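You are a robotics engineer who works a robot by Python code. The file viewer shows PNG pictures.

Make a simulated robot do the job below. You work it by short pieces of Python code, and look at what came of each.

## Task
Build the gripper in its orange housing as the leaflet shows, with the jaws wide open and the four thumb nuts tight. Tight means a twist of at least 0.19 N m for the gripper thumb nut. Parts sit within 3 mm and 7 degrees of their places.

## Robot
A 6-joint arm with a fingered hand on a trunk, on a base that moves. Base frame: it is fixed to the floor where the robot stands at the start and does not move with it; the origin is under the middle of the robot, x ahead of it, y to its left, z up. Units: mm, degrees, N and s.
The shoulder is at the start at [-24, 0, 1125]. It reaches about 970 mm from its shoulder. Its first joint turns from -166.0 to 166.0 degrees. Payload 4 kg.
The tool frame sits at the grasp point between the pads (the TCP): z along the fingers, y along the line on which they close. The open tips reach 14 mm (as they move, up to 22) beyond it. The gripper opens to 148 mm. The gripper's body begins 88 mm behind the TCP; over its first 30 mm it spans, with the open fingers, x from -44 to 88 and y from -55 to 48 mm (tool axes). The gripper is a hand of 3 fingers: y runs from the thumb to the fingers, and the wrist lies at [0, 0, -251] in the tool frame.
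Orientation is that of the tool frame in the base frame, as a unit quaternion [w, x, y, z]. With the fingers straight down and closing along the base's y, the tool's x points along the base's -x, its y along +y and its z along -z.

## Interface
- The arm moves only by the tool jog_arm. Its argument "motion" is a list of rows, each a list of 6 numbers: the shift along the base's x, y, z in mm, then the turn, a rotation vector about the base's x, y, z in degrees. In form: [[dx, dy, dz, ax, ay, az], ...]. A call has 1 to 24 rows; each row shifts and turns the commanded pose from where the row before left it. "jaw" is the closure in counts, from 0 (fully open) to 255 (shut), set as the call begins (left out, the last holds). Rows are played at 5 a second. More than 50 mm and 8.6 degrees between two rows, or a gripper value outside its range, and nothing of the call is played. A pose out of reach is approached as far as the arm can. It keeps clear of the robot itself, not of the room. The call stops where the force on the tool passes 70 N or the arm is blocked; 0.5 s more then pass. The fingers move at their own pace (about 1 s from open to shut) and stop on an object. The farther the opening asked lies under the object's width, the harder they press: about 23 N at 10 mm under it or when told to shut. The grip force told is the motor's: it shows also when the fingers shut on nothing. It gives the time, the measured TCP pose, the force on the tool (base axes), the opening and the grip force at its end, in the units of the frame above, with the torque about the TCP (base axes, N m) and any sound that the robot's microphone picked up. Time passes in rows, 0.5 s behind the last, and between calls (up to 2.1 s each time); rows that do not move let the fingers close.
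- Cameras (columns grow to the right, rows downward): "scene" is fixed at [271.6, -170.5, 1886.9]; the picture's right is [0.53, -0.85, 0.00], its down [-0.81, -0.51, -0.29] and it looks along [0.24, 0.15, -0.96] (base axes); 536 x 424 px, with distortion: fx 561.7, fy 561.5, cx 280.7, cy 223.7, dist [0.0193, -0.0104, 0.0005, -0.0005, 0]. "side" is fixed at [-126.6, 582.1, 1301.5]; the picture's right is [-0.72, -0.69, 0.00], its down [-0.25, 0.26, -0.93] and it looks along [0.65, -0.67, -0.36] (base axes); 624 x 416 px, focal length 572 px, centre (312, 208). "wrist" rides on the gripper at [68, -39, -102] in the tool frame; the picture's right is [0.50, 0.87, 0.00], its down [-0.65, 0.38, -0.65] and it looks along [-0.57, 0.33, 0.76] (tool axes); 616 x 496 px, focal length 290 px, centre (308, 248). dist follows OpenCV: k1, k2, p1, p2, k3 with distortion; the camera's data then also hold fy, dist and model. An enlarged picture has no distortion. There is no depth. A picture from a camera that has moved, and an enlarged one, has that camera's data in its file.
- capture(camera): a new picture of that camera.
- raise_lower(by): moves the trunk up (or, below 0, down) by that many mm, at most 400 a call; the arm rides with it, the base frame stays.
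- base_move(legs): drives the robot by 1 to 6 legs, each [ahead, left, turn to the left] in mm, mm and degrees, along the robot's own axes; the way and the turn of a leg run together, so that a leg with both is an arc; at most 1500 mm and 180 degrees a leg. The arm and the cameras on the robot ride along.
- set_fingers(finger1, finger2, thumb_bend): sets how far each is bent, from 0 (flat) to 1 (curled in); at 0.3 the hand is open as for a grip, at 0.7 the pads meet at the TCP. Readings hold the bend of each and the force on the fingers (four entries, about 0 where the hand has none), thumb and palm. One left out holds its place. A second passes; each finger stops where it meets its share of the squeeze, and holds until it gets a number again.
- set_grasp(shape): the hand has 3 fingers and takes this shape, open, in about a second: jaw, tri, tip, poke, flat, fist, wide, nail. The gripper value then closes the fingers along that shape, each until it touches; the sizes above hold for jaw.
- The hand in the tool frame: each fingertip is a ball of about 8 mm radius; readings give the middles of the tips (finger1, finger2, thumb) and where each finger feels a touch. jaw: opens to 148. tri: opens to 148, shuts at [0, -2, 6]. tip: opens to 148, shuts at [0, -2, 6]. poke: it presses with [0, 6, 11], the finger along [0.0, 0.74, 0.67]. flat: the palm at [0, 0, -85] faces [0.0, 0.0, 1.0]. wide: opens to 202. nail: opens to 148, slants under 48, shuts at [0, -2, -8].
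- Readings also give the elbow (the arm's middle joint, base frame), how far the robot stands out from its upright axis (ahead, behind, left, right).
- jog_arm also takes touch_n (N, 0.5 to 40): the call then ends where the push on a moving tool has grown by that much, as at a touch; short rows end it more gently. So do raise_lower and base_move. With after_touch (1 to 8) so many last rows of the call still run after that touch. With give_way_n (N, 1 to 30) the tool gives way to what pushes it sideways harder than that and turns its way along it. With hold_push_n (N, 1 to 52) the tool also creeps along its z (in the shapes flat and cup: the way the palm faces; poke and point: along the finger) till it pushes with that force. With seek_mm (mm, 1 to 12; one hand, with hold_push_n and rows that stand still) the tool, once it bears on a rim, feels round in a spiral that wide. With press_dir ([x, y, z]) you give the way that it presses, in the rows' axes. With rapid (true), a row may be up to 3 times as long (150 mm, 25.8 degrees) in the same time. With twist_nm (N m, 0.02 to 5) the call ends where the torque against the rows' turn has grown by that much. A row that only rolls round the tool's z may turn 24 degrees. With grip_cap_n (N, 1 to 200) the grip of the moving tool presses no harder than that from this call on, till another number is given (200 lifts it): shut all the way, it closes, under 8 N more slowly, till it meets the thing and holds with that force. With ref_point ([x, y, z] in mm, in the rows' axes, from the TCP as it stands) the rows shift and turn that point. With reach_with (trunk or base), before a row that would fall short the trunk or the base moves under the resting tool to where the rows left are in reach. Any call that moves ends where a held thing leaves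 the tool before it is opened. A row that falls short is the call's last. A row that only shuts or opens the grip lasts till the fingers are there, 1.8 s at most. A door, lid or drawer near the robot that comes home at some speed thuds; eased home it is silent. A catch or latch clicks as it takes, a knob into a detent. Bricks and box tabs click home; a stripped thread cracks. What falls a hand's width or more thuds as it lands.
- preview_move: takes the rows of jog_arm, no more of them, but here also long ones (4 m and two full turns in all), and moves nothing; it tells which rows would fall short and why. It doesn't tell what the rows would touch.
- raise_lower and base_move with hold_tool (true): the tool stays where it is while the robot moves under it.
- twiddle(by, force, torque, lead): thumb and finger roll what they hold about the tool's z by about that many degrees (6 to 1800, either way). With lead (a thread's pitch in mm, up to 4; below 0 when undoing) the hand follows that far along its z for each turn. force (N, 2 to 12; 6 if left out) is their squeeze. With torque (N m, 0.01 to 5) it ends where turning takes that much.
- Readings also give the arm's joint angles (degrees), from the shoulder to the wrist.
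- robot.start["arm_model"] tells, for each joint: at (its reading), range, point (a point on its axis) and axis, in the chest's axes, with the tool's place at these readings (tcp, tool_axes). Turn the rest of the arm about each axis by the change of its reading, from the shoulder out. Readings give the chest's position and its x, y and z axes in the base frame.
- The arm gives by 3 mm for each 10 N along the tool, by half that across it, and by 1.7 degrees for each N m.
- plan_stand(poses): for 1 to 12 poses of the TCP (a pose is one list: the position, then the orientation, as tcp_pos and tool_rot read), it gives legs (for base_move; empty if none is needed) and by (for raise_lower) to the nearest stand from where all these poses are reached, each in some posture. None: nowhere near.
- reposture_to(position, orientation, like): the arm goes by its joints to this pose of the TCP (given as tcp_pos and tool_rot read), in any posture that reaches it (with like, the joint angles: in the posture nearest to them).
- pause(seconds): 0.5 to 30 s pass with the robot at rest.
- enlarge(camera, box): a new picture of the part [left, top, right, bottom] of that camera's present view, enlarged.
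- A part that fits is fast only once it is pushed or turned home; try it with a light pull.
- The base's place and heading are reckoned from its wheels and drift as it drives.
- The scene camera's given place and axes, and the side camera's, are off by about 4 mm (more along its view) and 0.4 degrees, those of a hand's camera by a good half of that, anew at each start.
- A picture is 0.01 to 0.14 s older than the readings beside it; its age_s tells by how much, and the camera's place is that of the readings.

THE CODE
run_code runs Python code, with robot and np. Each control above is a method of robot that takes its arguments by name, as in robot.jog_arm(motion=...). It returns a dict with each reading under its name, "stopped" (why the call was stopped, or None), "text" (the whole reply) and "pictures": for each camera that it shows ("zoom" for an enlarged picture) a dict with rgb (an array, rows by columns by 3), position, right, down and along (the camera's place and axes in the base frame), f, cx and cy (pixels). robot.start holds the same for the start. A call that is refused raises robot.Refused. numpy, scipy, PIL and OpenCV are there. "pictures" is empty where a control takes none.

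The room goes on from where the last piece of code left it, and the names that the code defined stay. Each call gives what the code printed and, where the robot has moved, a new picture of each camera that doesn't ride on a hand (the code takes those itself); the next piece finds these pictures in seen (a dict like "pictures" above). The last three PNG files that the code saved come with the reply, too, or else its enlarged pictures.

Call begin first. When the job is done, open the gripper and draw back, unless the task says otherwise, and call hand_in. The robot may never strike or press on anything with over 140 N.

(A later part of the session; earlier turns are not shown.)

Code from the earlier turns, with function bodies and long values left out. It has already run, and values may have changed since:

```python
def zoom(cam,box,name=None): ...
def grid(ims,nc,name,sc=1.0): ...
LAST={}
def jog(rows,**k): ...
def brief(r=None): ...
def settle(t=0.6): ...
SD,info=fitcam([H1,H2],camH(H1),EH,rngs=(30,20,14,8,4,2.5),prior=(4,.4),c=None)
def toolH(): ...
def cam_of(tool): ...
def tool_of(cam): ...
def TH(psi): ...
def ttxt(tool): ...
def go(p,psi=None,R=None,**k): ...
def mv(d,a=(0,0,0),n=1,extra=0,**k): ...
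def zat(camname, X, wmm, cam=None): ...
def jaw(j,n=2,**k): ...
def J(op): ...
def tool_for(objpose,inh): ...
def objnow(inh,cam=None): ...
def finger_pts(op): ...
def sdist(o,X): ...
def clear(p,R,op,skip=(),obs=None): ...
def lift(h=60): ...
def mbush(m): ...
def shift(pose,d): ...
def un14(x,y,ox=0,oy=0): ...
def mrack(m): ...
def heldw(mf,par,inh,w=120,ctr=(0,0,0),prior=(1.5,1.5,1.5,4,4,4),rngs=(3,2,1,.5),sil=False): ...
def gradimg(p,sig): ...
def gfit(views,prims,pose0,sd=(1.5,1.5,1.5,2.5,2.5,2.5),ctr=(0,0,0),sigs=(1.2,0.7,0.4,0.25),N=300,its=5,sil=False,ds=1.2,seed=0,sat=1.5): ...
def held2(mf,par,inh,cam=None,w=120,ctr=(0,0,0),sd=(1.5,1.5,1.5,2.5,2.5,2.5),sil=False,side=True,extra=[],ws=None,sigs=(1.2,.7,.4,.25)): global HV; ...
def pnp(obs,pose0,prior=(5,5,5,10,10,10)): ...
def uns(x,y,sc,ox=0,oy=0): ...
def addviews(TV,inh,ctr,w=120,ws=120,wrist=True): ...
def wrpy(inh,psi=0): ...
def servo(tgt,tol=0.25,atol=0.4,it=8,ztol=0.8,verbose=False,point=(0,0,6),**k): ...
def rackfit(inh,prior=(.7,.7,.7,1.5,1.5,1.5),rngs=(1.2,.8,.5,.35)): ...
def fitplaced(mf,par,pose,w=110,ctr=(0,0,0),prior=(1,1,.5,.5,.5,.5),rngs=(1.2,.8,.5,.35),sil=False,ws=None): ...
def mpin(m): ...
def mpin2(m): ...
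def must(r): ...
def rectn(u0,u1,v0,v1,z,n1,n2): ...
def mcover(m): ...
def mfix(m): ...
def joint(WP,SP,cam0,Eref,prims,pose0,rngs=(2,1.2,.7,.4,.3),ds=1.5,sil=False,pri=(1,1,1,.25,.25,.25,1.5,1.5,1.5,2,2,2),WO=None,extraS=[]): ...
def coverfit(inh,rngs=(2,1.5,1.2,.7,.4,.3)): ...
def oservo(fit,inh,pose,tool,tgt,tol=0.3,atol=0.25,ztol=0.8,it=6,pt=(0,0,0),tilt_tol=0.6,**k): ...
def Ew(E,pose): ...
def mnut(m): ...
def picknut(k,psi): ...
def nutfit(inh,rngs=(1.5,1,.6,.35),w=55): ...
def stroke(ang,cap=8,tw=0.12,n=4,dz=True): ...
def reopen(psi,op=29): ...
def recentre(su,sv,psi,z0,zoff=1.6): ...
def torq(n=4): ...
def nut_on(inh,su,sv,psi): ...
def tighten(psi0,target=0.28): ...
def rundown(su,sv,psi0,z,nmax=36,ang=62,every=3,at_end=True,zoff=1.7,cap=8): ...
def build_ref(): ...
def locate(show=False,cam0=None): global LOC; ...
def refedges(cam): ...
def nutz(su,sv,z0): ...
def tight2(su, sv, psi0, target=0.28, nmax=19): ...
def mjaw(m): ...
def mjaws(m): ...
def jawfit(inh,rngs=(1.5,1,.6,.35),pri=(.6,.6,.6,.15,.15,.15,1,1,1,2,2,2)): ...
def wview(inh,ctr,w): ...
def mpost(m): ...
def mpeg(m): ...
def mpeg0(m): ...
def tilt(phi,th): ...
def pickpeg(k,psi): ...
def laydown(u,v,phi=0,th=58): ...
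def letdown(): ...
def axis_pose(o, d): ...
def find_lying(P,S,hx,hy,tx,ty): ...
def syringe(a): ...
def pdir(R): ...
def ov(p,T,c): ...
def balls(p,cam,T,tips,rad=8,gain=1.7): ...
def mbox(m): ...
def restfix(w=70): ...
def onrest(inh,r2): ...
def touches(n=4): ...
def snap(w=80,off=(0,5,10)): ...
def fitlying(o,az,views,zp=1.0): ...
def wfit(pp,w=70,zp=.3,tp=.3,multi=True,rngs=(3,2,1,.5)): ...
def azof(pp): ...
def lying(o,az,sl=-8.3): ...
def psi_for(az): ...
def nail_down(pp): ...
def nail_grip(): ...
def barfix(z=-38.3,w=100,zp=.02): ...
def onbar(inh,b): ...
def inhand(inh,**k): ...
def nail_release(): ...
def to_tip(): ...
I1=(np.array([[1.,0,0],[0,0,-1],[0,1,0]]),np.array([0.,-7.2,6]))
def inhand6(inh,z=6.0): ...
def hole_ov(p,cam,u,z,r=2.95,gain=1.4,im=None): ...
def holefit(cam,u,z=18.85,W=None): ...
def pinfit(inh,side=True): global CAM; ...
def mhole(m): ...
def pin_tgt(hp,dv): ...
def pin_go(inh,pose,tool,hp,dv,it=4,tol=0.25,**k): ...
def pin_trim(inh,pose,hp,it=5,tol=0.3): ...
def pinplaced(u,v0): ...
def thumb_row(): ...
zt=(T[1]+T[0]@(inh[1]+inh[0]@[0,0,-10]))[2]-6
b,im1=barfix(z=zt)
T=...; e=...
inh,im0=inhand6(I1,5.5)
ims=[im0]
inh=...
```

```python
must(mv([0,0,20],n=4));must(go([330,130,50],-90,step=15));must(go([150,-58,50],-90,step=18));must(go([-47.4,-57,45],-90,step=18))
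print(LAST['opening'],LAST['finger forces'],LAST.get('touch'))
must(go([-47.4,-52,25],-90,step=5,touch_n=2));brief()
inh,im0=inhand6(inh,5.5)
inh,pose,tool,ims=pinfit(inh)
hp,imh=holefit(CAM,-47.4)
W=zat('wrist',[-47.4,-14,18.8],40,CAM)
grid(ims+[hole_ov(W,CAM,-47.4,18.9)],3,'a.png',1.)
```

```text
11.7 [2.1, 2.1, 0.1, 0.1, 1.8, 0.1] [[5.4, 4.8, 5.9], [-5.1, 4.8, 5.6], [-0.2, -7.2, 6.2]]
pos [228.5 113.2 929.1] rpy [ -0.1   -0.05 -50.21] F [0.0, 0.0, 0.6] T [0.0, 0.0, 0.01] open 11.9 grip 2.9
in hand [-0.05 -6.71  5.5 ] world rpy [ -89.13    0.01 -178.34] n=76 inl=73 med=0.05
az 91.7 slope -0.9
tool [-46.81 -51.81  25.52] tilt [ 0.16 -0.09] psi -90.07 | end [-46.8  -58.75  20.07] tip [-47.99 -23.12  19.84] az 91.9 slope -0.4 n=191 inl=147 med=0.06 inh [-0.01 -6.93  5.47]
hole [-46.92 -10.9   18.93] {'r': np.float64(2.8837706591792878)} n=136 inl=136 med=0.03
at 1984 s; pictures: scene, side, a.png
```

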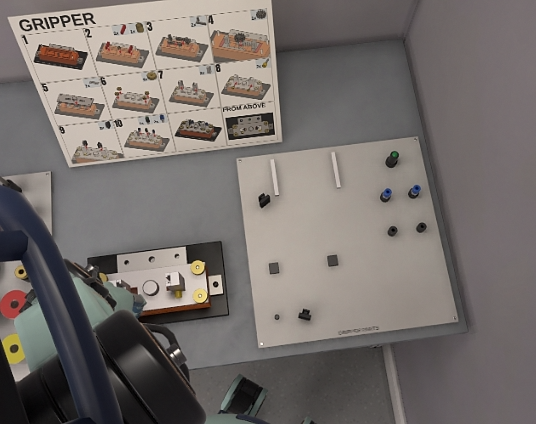

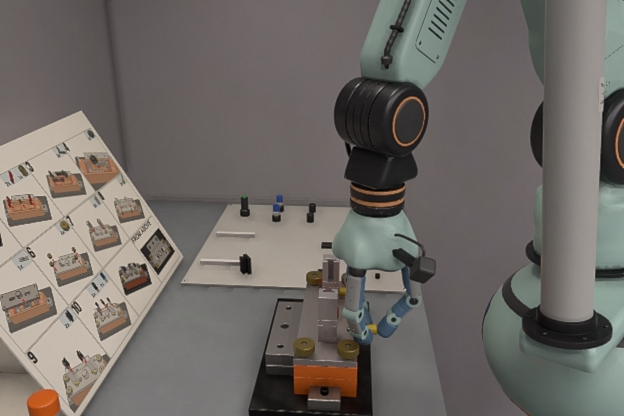

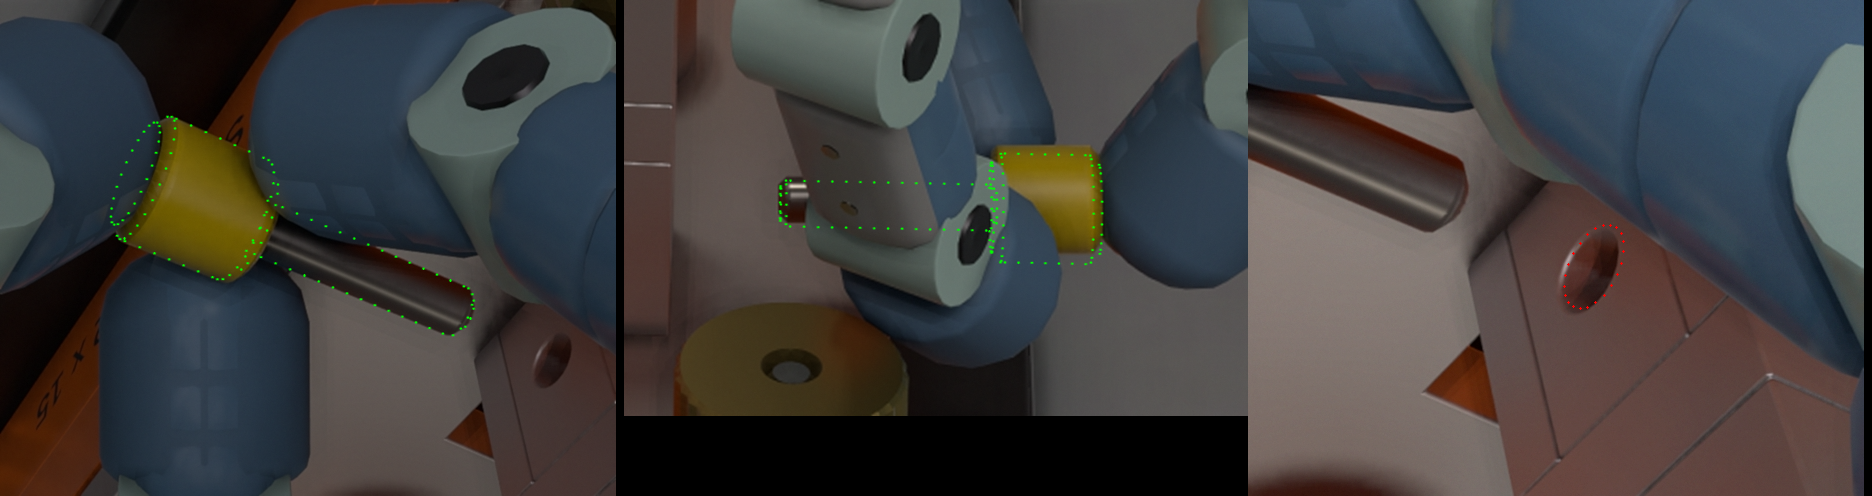

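```python
inh,_=inhand6(inh,4.5)
for i in range(2): inh,pose,tool,ims=pinfit(inh)
hp=np.array([-47.0,-10.9,18.9])
inh,pose,tool,ims2=pin_go(inh,pose,tool,hp,-2.6,it=1)
inh,pose,ims3=pin_trim(inh,pose,hp)
hp2,imh=holefit(CAM,-47.0)
print(LAST['finger forces'],LAST.get('touch'),LAST['opening'])
grid((ims3 or ims2)+[imh],3,'a.png',1.)
```

```text
in hand [ 0.53 -7.08  4.5 ] world rpy [ -88.39    0.02 -178.72] n=78 inl=72 med=0.02
az 91.3 slope -1.6
tool [-46.81 -51.81  25.52] tilt [ 0.16 -0.08] psi -90.08 | end [-47.43 -58.8   21.16] tip [-48.   -23.18  19.83] az 90.9 slope -2.1 n=173 inl=143 med=0.05 inh [ 0.62 -6.98  4.37]
tool [-46.81 -51.81  25.52] tilt [ 0.16 -0.09] psi -90.07 | end [-47.51 -58.76  21.32] tip [-48.   -23.15  19.84] az 90.8 slope -2.4 n=184 inl=152 med=0.04 inh [ 0.7  -6.95  4.21]
tool [-46.33 -42.13  24.02] tilt [-0.09  2.39] psi -90.60 | end [-47.1  -48.99  19.37] tip [-46.09 -13.35  19.7 ] az 88.4 slope 0.5 n=200 inl=190 med=0.04 inh [ 0.69 -7.05  4.36]
tool [-46.42 -42.17  23.26] tilt [-0.08  2.36] psi -90.62 | end [-47.06 -49.26  18.65] tip [-46.69 -13.62  19.05] az 89.4 slope 0.6 n=187 inl=172 med=0.04 inh [ 0.56 -7.29  4.31]
tool [-46.33 -42.22  23.3 ] tilt [-0.11  2.37] psi -90.61 | end [-46.88 -49.34  18.48] tip [-46.59 -13.7   19.  ] az 89.5 slope 0.8 n=192 inl=181 med=0.05 inh [ 0.47 -7.32  4.52]
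tool [-46.94 -42.21  23.42] tilt [-0.08  2.36] psi -90.63 | end [-47.4  -49.38  18.64] tip [-46.68 -13.74  19.21] az 88.8 slope 0.9 n=182 inl=174 med=0.05 inh [ 0.38 -7.36  4.48]
tool [-47.   -42.17  23.42] tilt [-0.08  2.34] psi -90.63 | end [-47.43 -49.41  18.56] tip [-46.7  -13.78  19.35] az 88.8 slope 1.3 n=193 inl=182 med=0.05 inh [ 0.34 -7.44  4.56]
tool [-47.04 -42.15  23.43] tilt [-0.08  2.35] psi -90.63 | end [-47.46 -49.4   18.58] tip [-46.74 -13.76  19.4 ] az 88.8 slope 1.3 n=187 inl=177 med=0.06 inh [ 0.33 -7.44  4.56]
hole [-46.88 -10.9   18.83] {'r': np.float64(2.915302625782782)} n=138 inl=138 med=0.02
[4.5, 2.8, 0.0, 0.1, 2.3, 0.0] [[10.8, 6.4, 5.3], [-6.4, 4.7, 5.9], [-0.2, -8.4, 6.3]] 12.2
at 1988 s; pictures: scene, side, a.png
```

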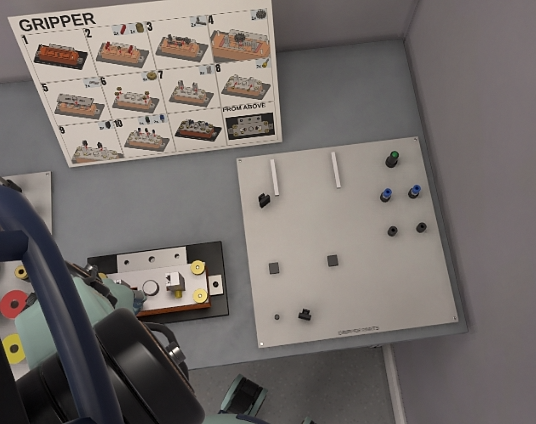

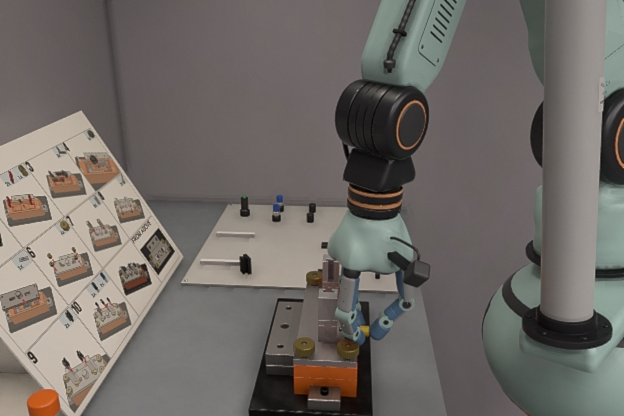

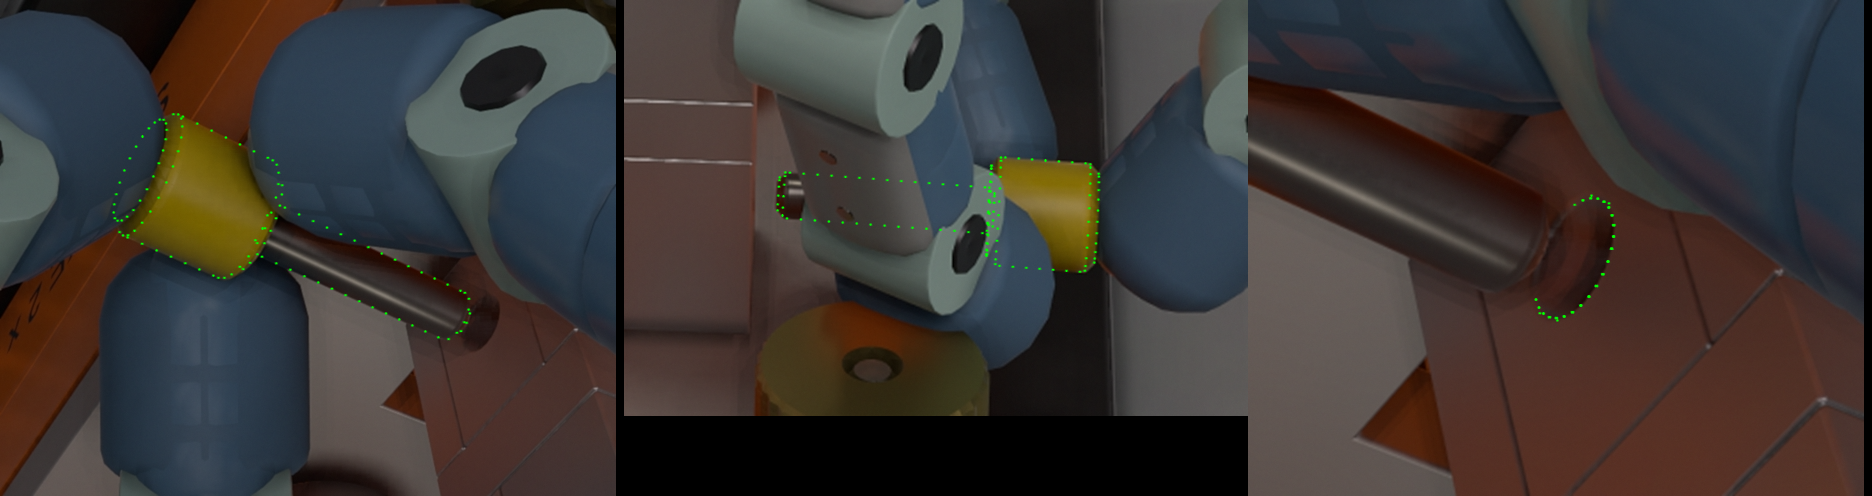

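```python
tip=shift(pose,[0,0,-35.65])[1];a=np.array([-3.6,2.5,2.6]);m=-np.cross(np.radians(a),tip-tool_of(CAM)[1])+[0,0,0.3]
r=mv(m,a,n=4,touch_n=3);inh,pose,tool,ims=pinfit(inh);print(LAST['finger forces'],LAST.get('touch'),LAST['opening'])
hp=np.array([-46.9,-10.9,18.95])
inh,pose,ims3=pin_trim(inh,pose,hp)
print(LAST['finger forces'],LAST.get('touch'),LAST['opening'])
grid(ims3 or ims,2,'a.png',1.2)
```

```text
tool [-46.26 -41.57  24.8 ] tilt [-2.38 -1.26] psi -88.26 | end [-46.61 -49.07  20.47] tip [-47.7  -13.47  18.97] az 91.8 slope -2.4 n=205 inl=193 med=0.06 inh [ 0.38 -7.39  4.52]
[2.9, 2.6, 0.0, 0.1, 2.3, 0.0] [[6.9, 3.6, 6.5], [-6.0, 4.5, 5.6], [0.5, -8.2, 7.0]] 12.2
tool [-45.29 -41.87  24.67] tilt [-2.34 -1.27] psi -88.29 | end [-45.79 -49.24  20.36] tip [-47.59 -13.64  19.65] az 92.9 slope -1.1 n=199 inl=169 med=0.06 inh [ 0.53 -7.25  4.5 ]
tool [-45.37 -41.81  23.73] tilt [-2.34 -1.25] psi -88.30 | end [-46.08 -49.15  19.82] tip [-48.06 -13.55  19.41] az 93.2 slope -0.7 n=200 inl=187 med=0.05 inh [ 0.76 -7.23  4.1 ]
tool [-44.28 -41.97  23.63] tilt [-2.33 -1.27] psi -88.30 | end [-44.89 -49.34  19.5 ] tip [-46.84 -13.75  19.07] az 93.1 slope -0.7 n=197 inl=191 med=0.05 inh [ 0.65 -7.26  4.33]
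[2.4, 2.8, 0.0, 0.0, 2.0, 0.0] [[6.6, 3.9, 4.2], [-5.0, 4.6, 4.8], [-0.2, -6.2, 5.2]] 13.4
at 1991 s; pictures: scene, side, a.png
```

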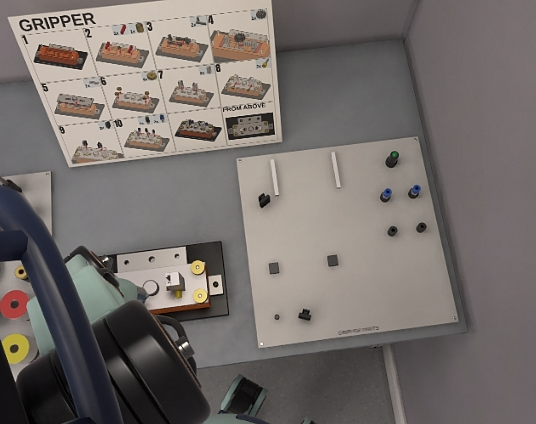

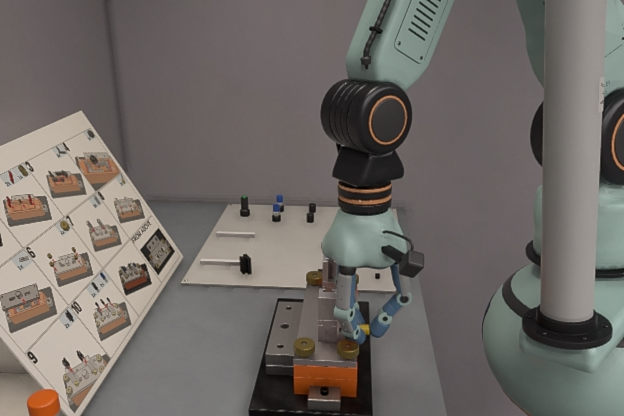

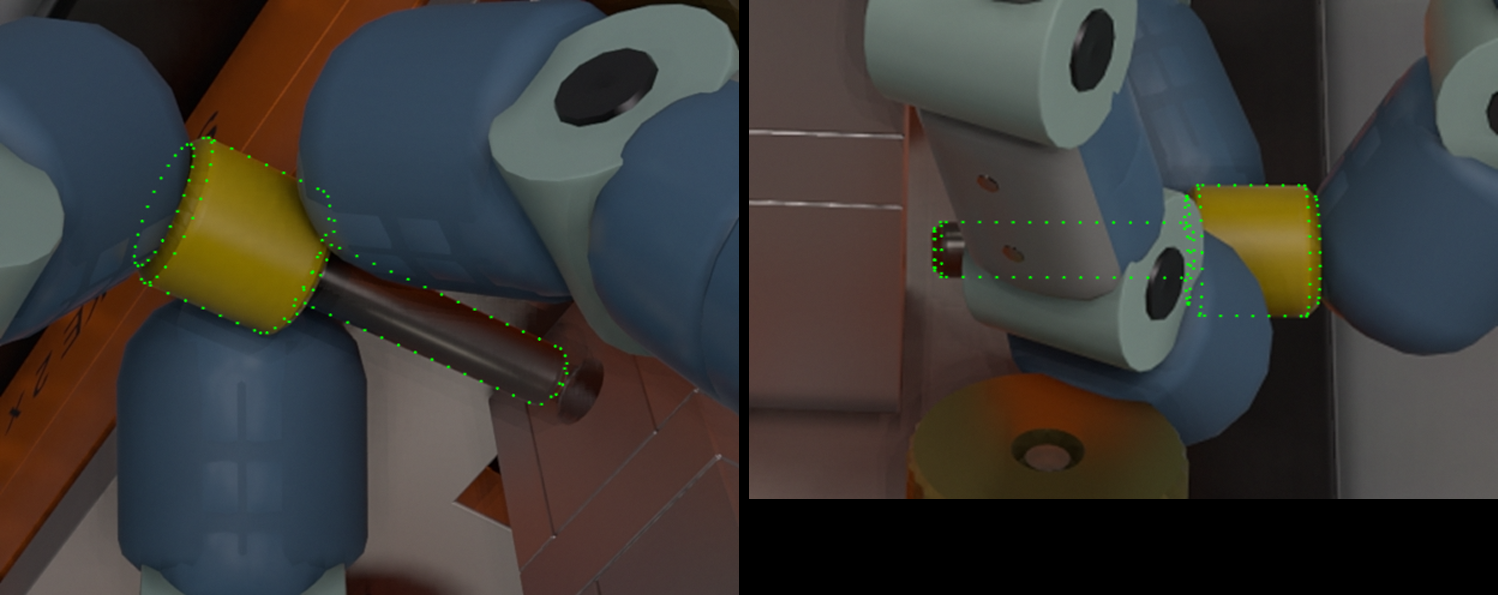

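```python
for i,(du,dv) in enumerate(((0,5.5),(-.1,3.5),(-.2,3.5),(-.2,2.5))):
    r=mv([du,dv,0],n=int(dv*1.6),touch_n=1.8);brief();print(r['finger forces'],r.get('touch'))
    inh,pose,tool,ims=pinfit(inh)
    if r['stopped'] or r['opening']<9.5: break
grid(ims,2,'a.png',1.3)
```

```text
pos [242.5 121.2 927.7] rpy [ -1.24   2.46 -48.59] F [-0.2, 0.3, -0.9] T [0.05, 0.03, -0.01] open 12.9 grip 3.5
[1.6, 1.9, 0.0, 0.0, 1.2, 0.0] [[4.9, 3.7, 5.5], [-5.2, 3.9, 6.0], [0.0, -6.1, 4.9]]
tool [-44.45 -37.23  23.61] tilt [-2.31 -1.27] psi -88.30 | end [-44.74 -44.93  19.89] tip [-46.39  -9.39  17.68] az 92.7 slope -3.6 n=154 inl=132 med=0.08 inh [ 0.37 -7.61  3.9 ]
pos [243.7 124.5 927.6] rpy [ -1.24   2.46 -48.59] F [0.6, -0.4, -0.4] T [0.02, 0.04, 0.02] open 12.2 grip 3.4
[1.3, 1.3, 0.0, 0.0, 1.1, 0.0] [[6.2, 3.3, 4.5], [-4.9, 4.1, 4.1], [-0.5, -7.8, 4.5]]
tool [-44.53 -33.43  23.54] tilt [-2.3  -1.23] psi -88.30 | end [-44.83 -41.61  19.79] tip [-46.26  -6.07  17.39] az 92.3 slope -3.9 n=111 inl=95 med=0.07 inh [ 0.39 -8.08  3.94]
pos [246.7 127.3 926.6] rpy [ -1.24   2.46 -48.59] F [-0.3, 0.3, -0.5] T [0.03, -0.02, 0.02] open 9.4 grip 2.9
[1.3, 1.5, 0.0, 0.0, 1.2, 0.1] [[6.0, 3.9, 6.3], [-5.8, 3.1, 6.2], [-0.2, -8.0, 4.9]]
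tool [-45.18 -29.49  23.99] tilt [-2.34 -1.18] psi -88.34 | end [-46.08 -38.12  20.19] tip [-47.    -2.54  18.1 ] az 91.5 slope -3.4 n=98 inl=66 med=0.09 inh [ 0.98 -8.52  4.02]
at 1996 s; pictures: scene, side, a.png
```

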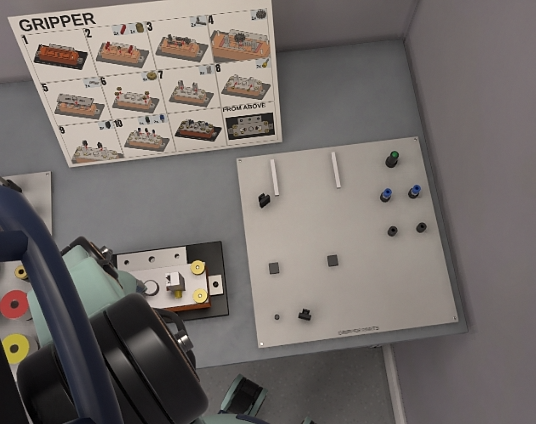

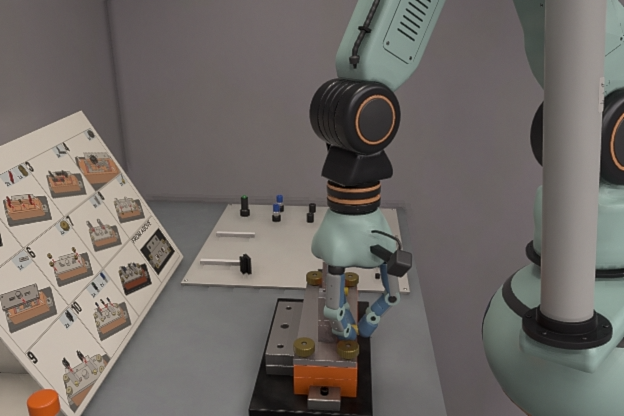

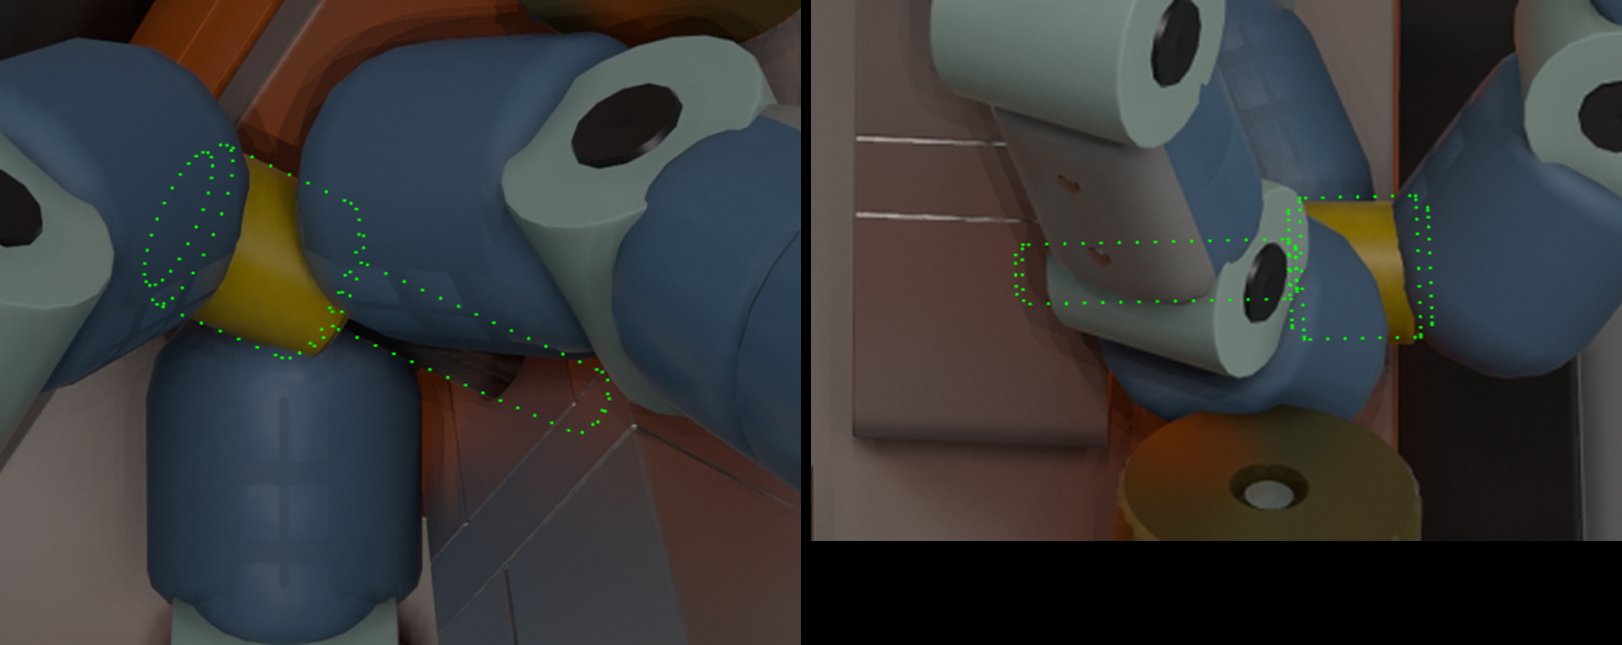

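```python
r=mv([-.3,2.5,0],n=4,touch_n=1.8);brief();print(r['finger forces'],r.get('touch'))
jaw(255,1,grip_cap_n=1.5)
r=jaw(J(14),3);print(r['opening'],r['finger forces'],r['contact_force'],r.get('touch'))
r=jaw(J(17.5),3);print(r['opening'],r['finger forces'],r['contact_force'],r.get('touch'))
r=mv([0,-1,18],n=8,touch_n=3);brief()
must(mv([0,-22,0],[1.2,-2.3,-1.7],n=4));jaw(255,4,grip_cap_n=10)
q,ims=pinplaced(-47,-34)
grid(ims,2,'a.png',1.3)
```

```text
pos [247.9 128.5 927.6] rpy [ -1.24   2.46 -48.59] F [-0.4, -0.5, 0.2] T [-0.01, 0.0, 0.0] open 9.1 grip 3.0
[1.5, 1.7, 0.1, 0.0, 1.0, 0.1] [[6.4, 3.9, 5.6], [-5.9, 4.3, 6.1], [0.1, -8.4, 5.1]]
14.8 [0.1, 0.0, 0.0, 0.0, 0.0, 0.0] [1.4, -1.0, 0.2] None
18.8 [0.1, 0.0, 0.1, 0.0, 0.0, 0.0] [0.0, 0.4, 0.1] None
pos [249.  128.  945.5] rpy [ -1.24   2.46 -48.59] F [0.6, 0.2, 0.1] T [0.01, -0.04, 0.0] open 18.8 grip 0.0
tool [-45.59 -50.06  41.39] tilt [-0.16  0.02] psi -89.61 | head end [-47.42 -34.49  18.4 ] az 91.0 slope 0.9 n=165 inl=126 med=0.10 gap 11.587189460842295
at 2005 s; pictures: scene, side, a.png
```

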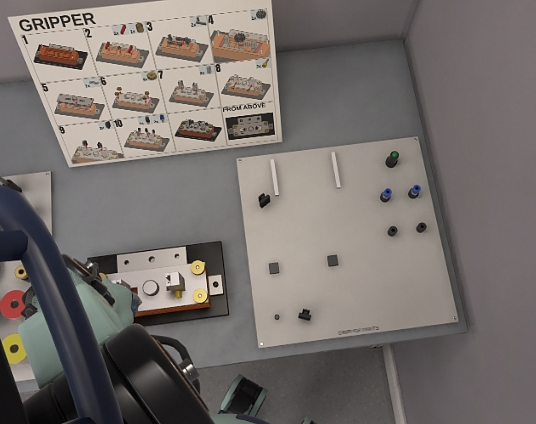

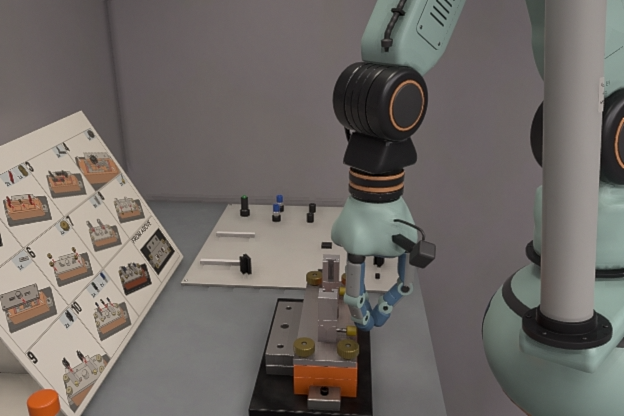

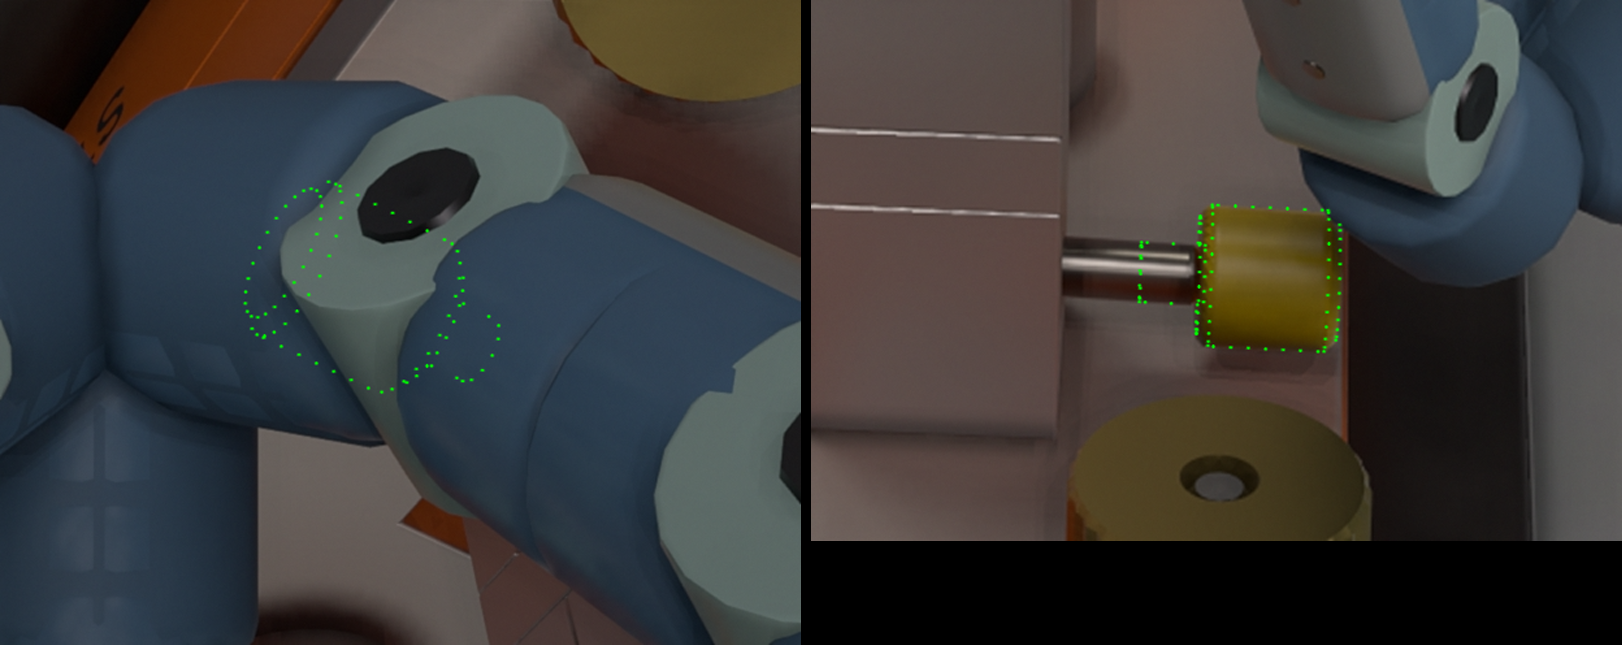

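```python
cam=servo((TH(-90),np.array([-46.9,-51,25.6])),tol=0.5,atol=0.6,ztol=0.4,it=4,step=5,touch_n=3)
ims=[]
for dv,dz in ((8,0),(5,0.2),(4,0.2)):
    r=mv([0,dv,dz],n=int(dv*1.5),touch_n=3);brief();print(r['finger forces'],r.get('touch'));print(ttxt(tool_of(locate())))
    if r['stopped']: break
ims.append(np.clip(zat('side',[-47.4,-25,19],60)['rgb']*1.4,0,255).astype(np.uint8))
if not r['stopped']:
    r=mv([0,6,0],n=14,touch_n=8);brief();print(r['finger forces'],r.get('touch'));print(ttxt(tool_of(locate())))
    r=mv([0,-12,0],n=5);r=mv([0,-5,35],n=4)
    jaw(J(40),3,grip_cap_n=200)
    must(go([-35,-50,75],-90))
    q,im2=pinplaced(-47,-23);ims+=im2
grid(ims,3,'a.png',1.)
```

```text
servo 1 err [-0.19  0.32  0.3 ] [ 0.11 -0.12  0.11]
pos [235.8 117.1 929.2] rpy [  0.01   0.26 -50.16] F [-1.1, 0.0, -0.5] T [-0.03, -0.01, 0.01] open 0.0 grip 9.9
[0.0, 0.0, 0.1, 0.0, 0.1, 0.1] None
tool [-46.17 -43.69  25.86] tilt [-0.14 -0.09] psi -90.09
pos [239.  122.2 930. ] rpy [  0.01   0.26 -50.31] F [0.4, -0.2, 0.0] T [0.02, -0.04, -0.01] open 0.0 grip 9.6
[0.0, 0.1, 0.1, 0.1, 0.1, 0.1] None
tool [-46.86 -39.5   26.28] tilt [-0.26 -0.06] psi -90.16
pos [240.2 123.7 929.6] rpy [  0.01   0.26 -50.16] F [0.5, -0.1, 0.1] T [0.03, -0.01, 0.01] open 0.0 grip 9.9
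[0.0, 0.0, 0.0, 0.0, 0.1, 0.1] None
tool [-46.91 -35.62  26.42] tilt [-0.31 -0.09] psi -90.14
pos [244.7 127.8 930.9] rpy [ -0.05   0.1  -50.31] F [-4.2, -5.0, 0.3] T [0.0, -0.02, 0.0] open 0.0 grip 10.6
[0.0, 0.0, 0.0, 0.1, 0.1, 0.1] None
tool [-47.32 -31.21  26.41] tilt [-0.05 -0.11] psi -90.09
tool [-33.75 -49.61  74.22] tilt [ 0.32 -0.03] psi -90.07 | head end [-48.06 -22.22  18.15] az 88.8 slope 1.3 n=195 inl=182 med=0.07 gap -0.6823100414223067
at 2020 s; pictures: scene, side, a.png
```

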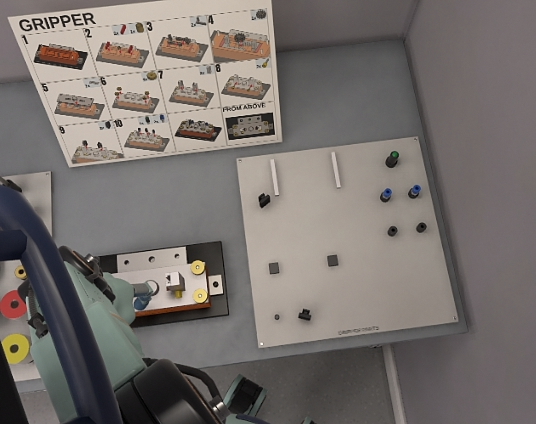

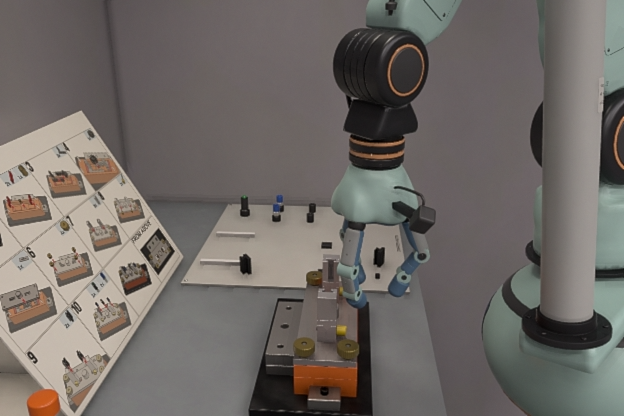

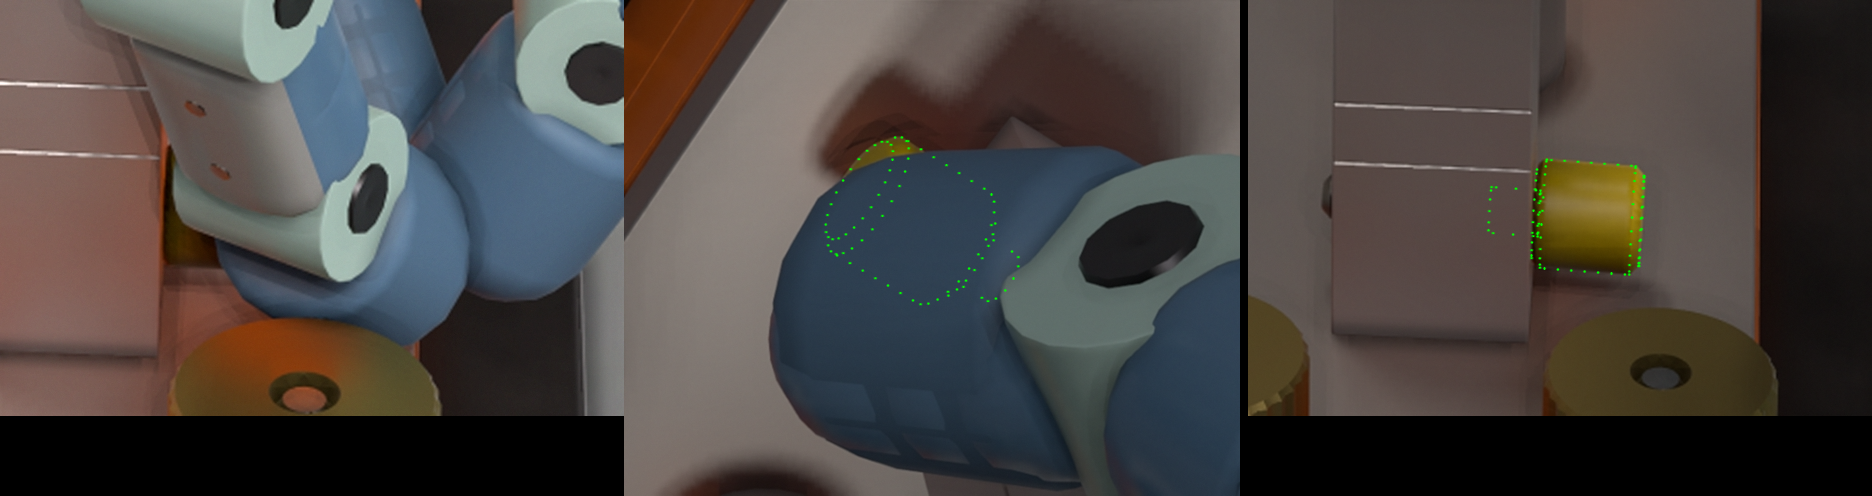

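```python
must(go([0,-55,120],-90));must(go([330,20,110],-90))
z1=zoom('scene',[52,108,128,168]);z2=zoom('scene',[108,100,184,160]);z3=zoom('scene',[160,95,236,155]);z4=zoom('scene',[212,88,288,148])
p1=zat('scene',[213,145,-28],70);p2=zat('scene',[262,-71,-28],70)
grid([z['rgb'] for z in (z1,z2,z3,z4)]+[np.clip(p['rgb']*2.2,0,255).astype(np.uint8) for p in (p1,p2)],3,'a.png',1.17)
```

```text
at 2023 s; pictures: scene, side, a.png
```

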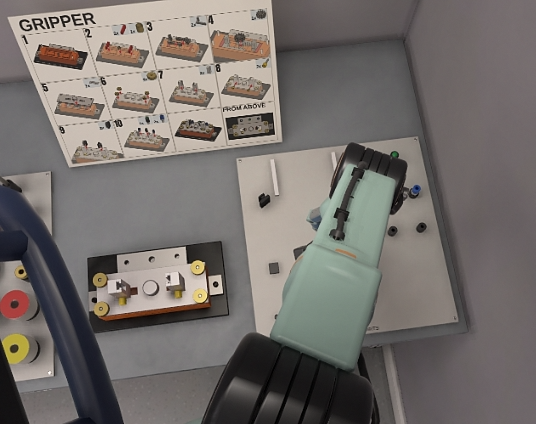

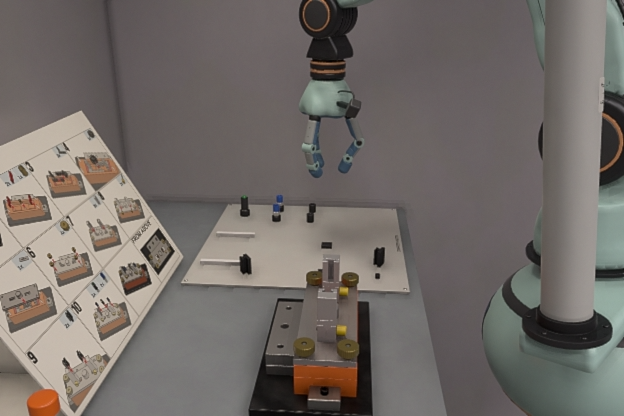

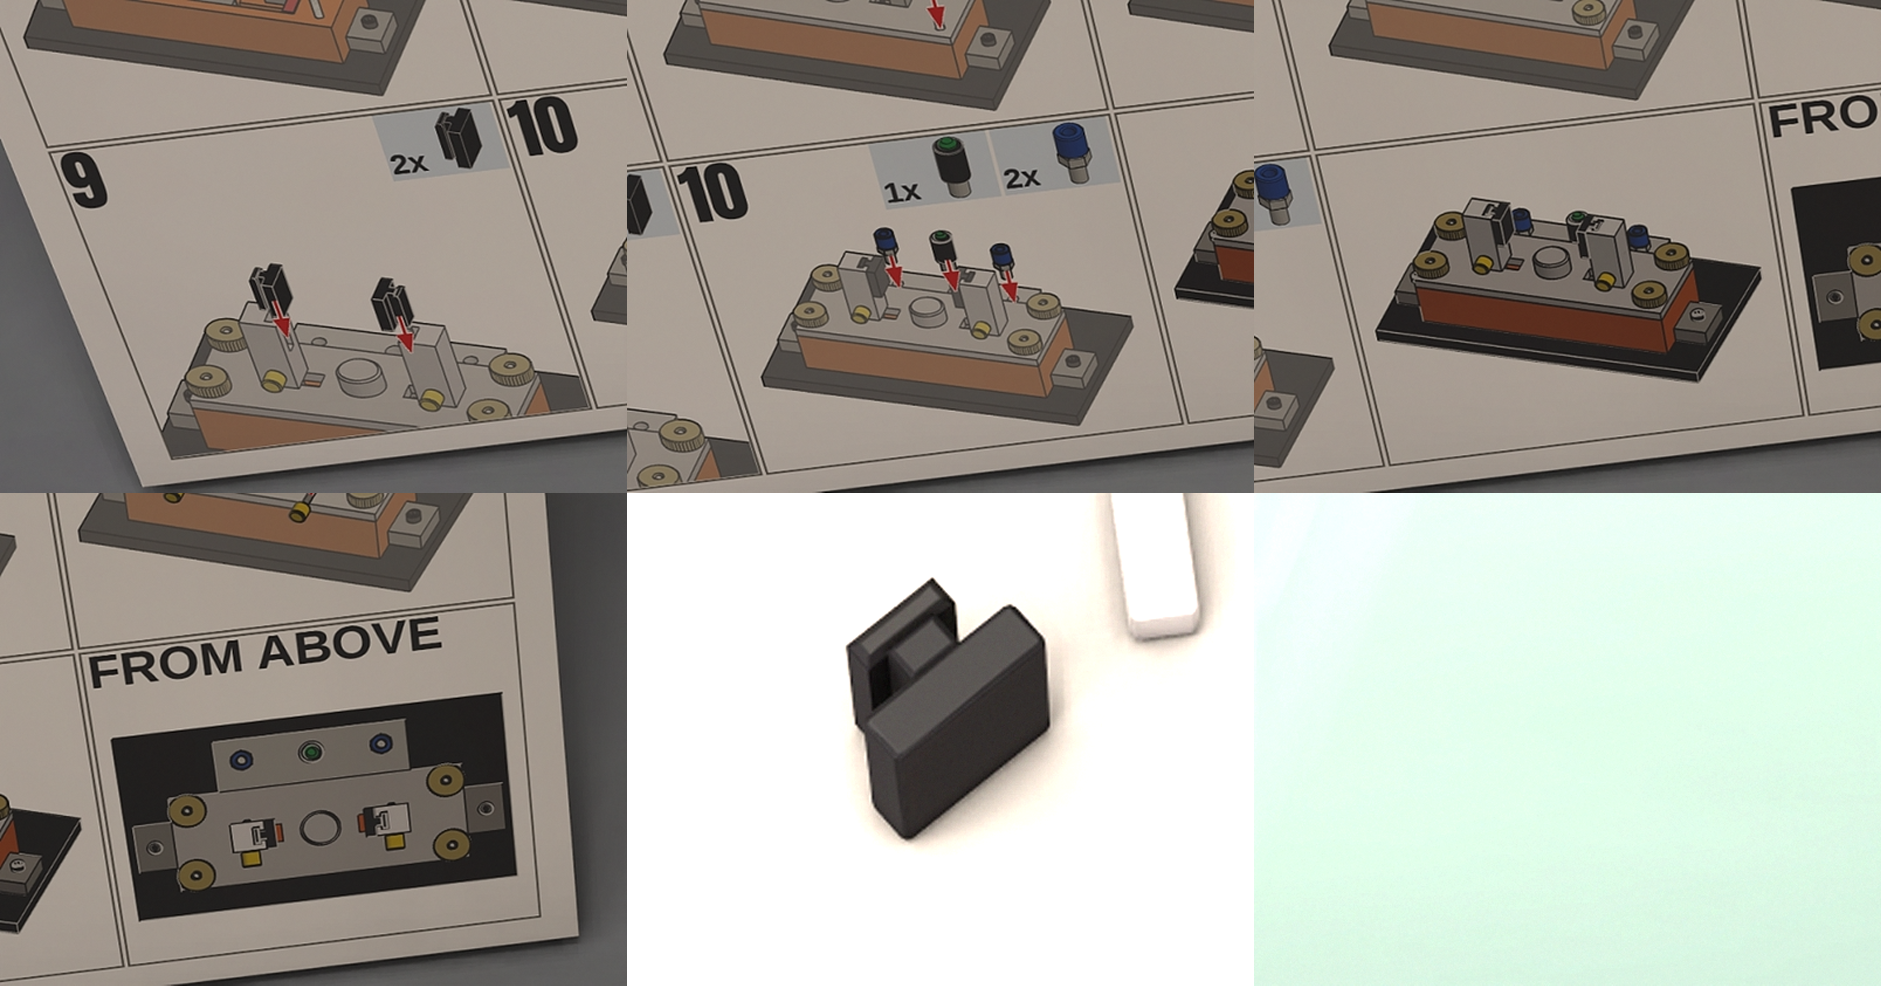

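```python
jaw(J(70),2,grip_cap_n=200)
PVS=[]
for psi in (-178,-58,62):
    must(go([213,145,45],psi if psi!=-178 else -90,astep=8));must(go([213,145,22],psi,astep=8))
    cam=cam_of(toolH());PVS.append((zat('wrist',[213,145,-28],60,cam),cam))
PVS.append((zat('side',[213,145,-28],60),SD))
grid([np.clip(p['rgb']*2.3,0,255).astype(np.uint8) for p,c in PVS],2,'a.png',1.4)
```

```text
at 2038 s; pictures: scene, side, a.png
```

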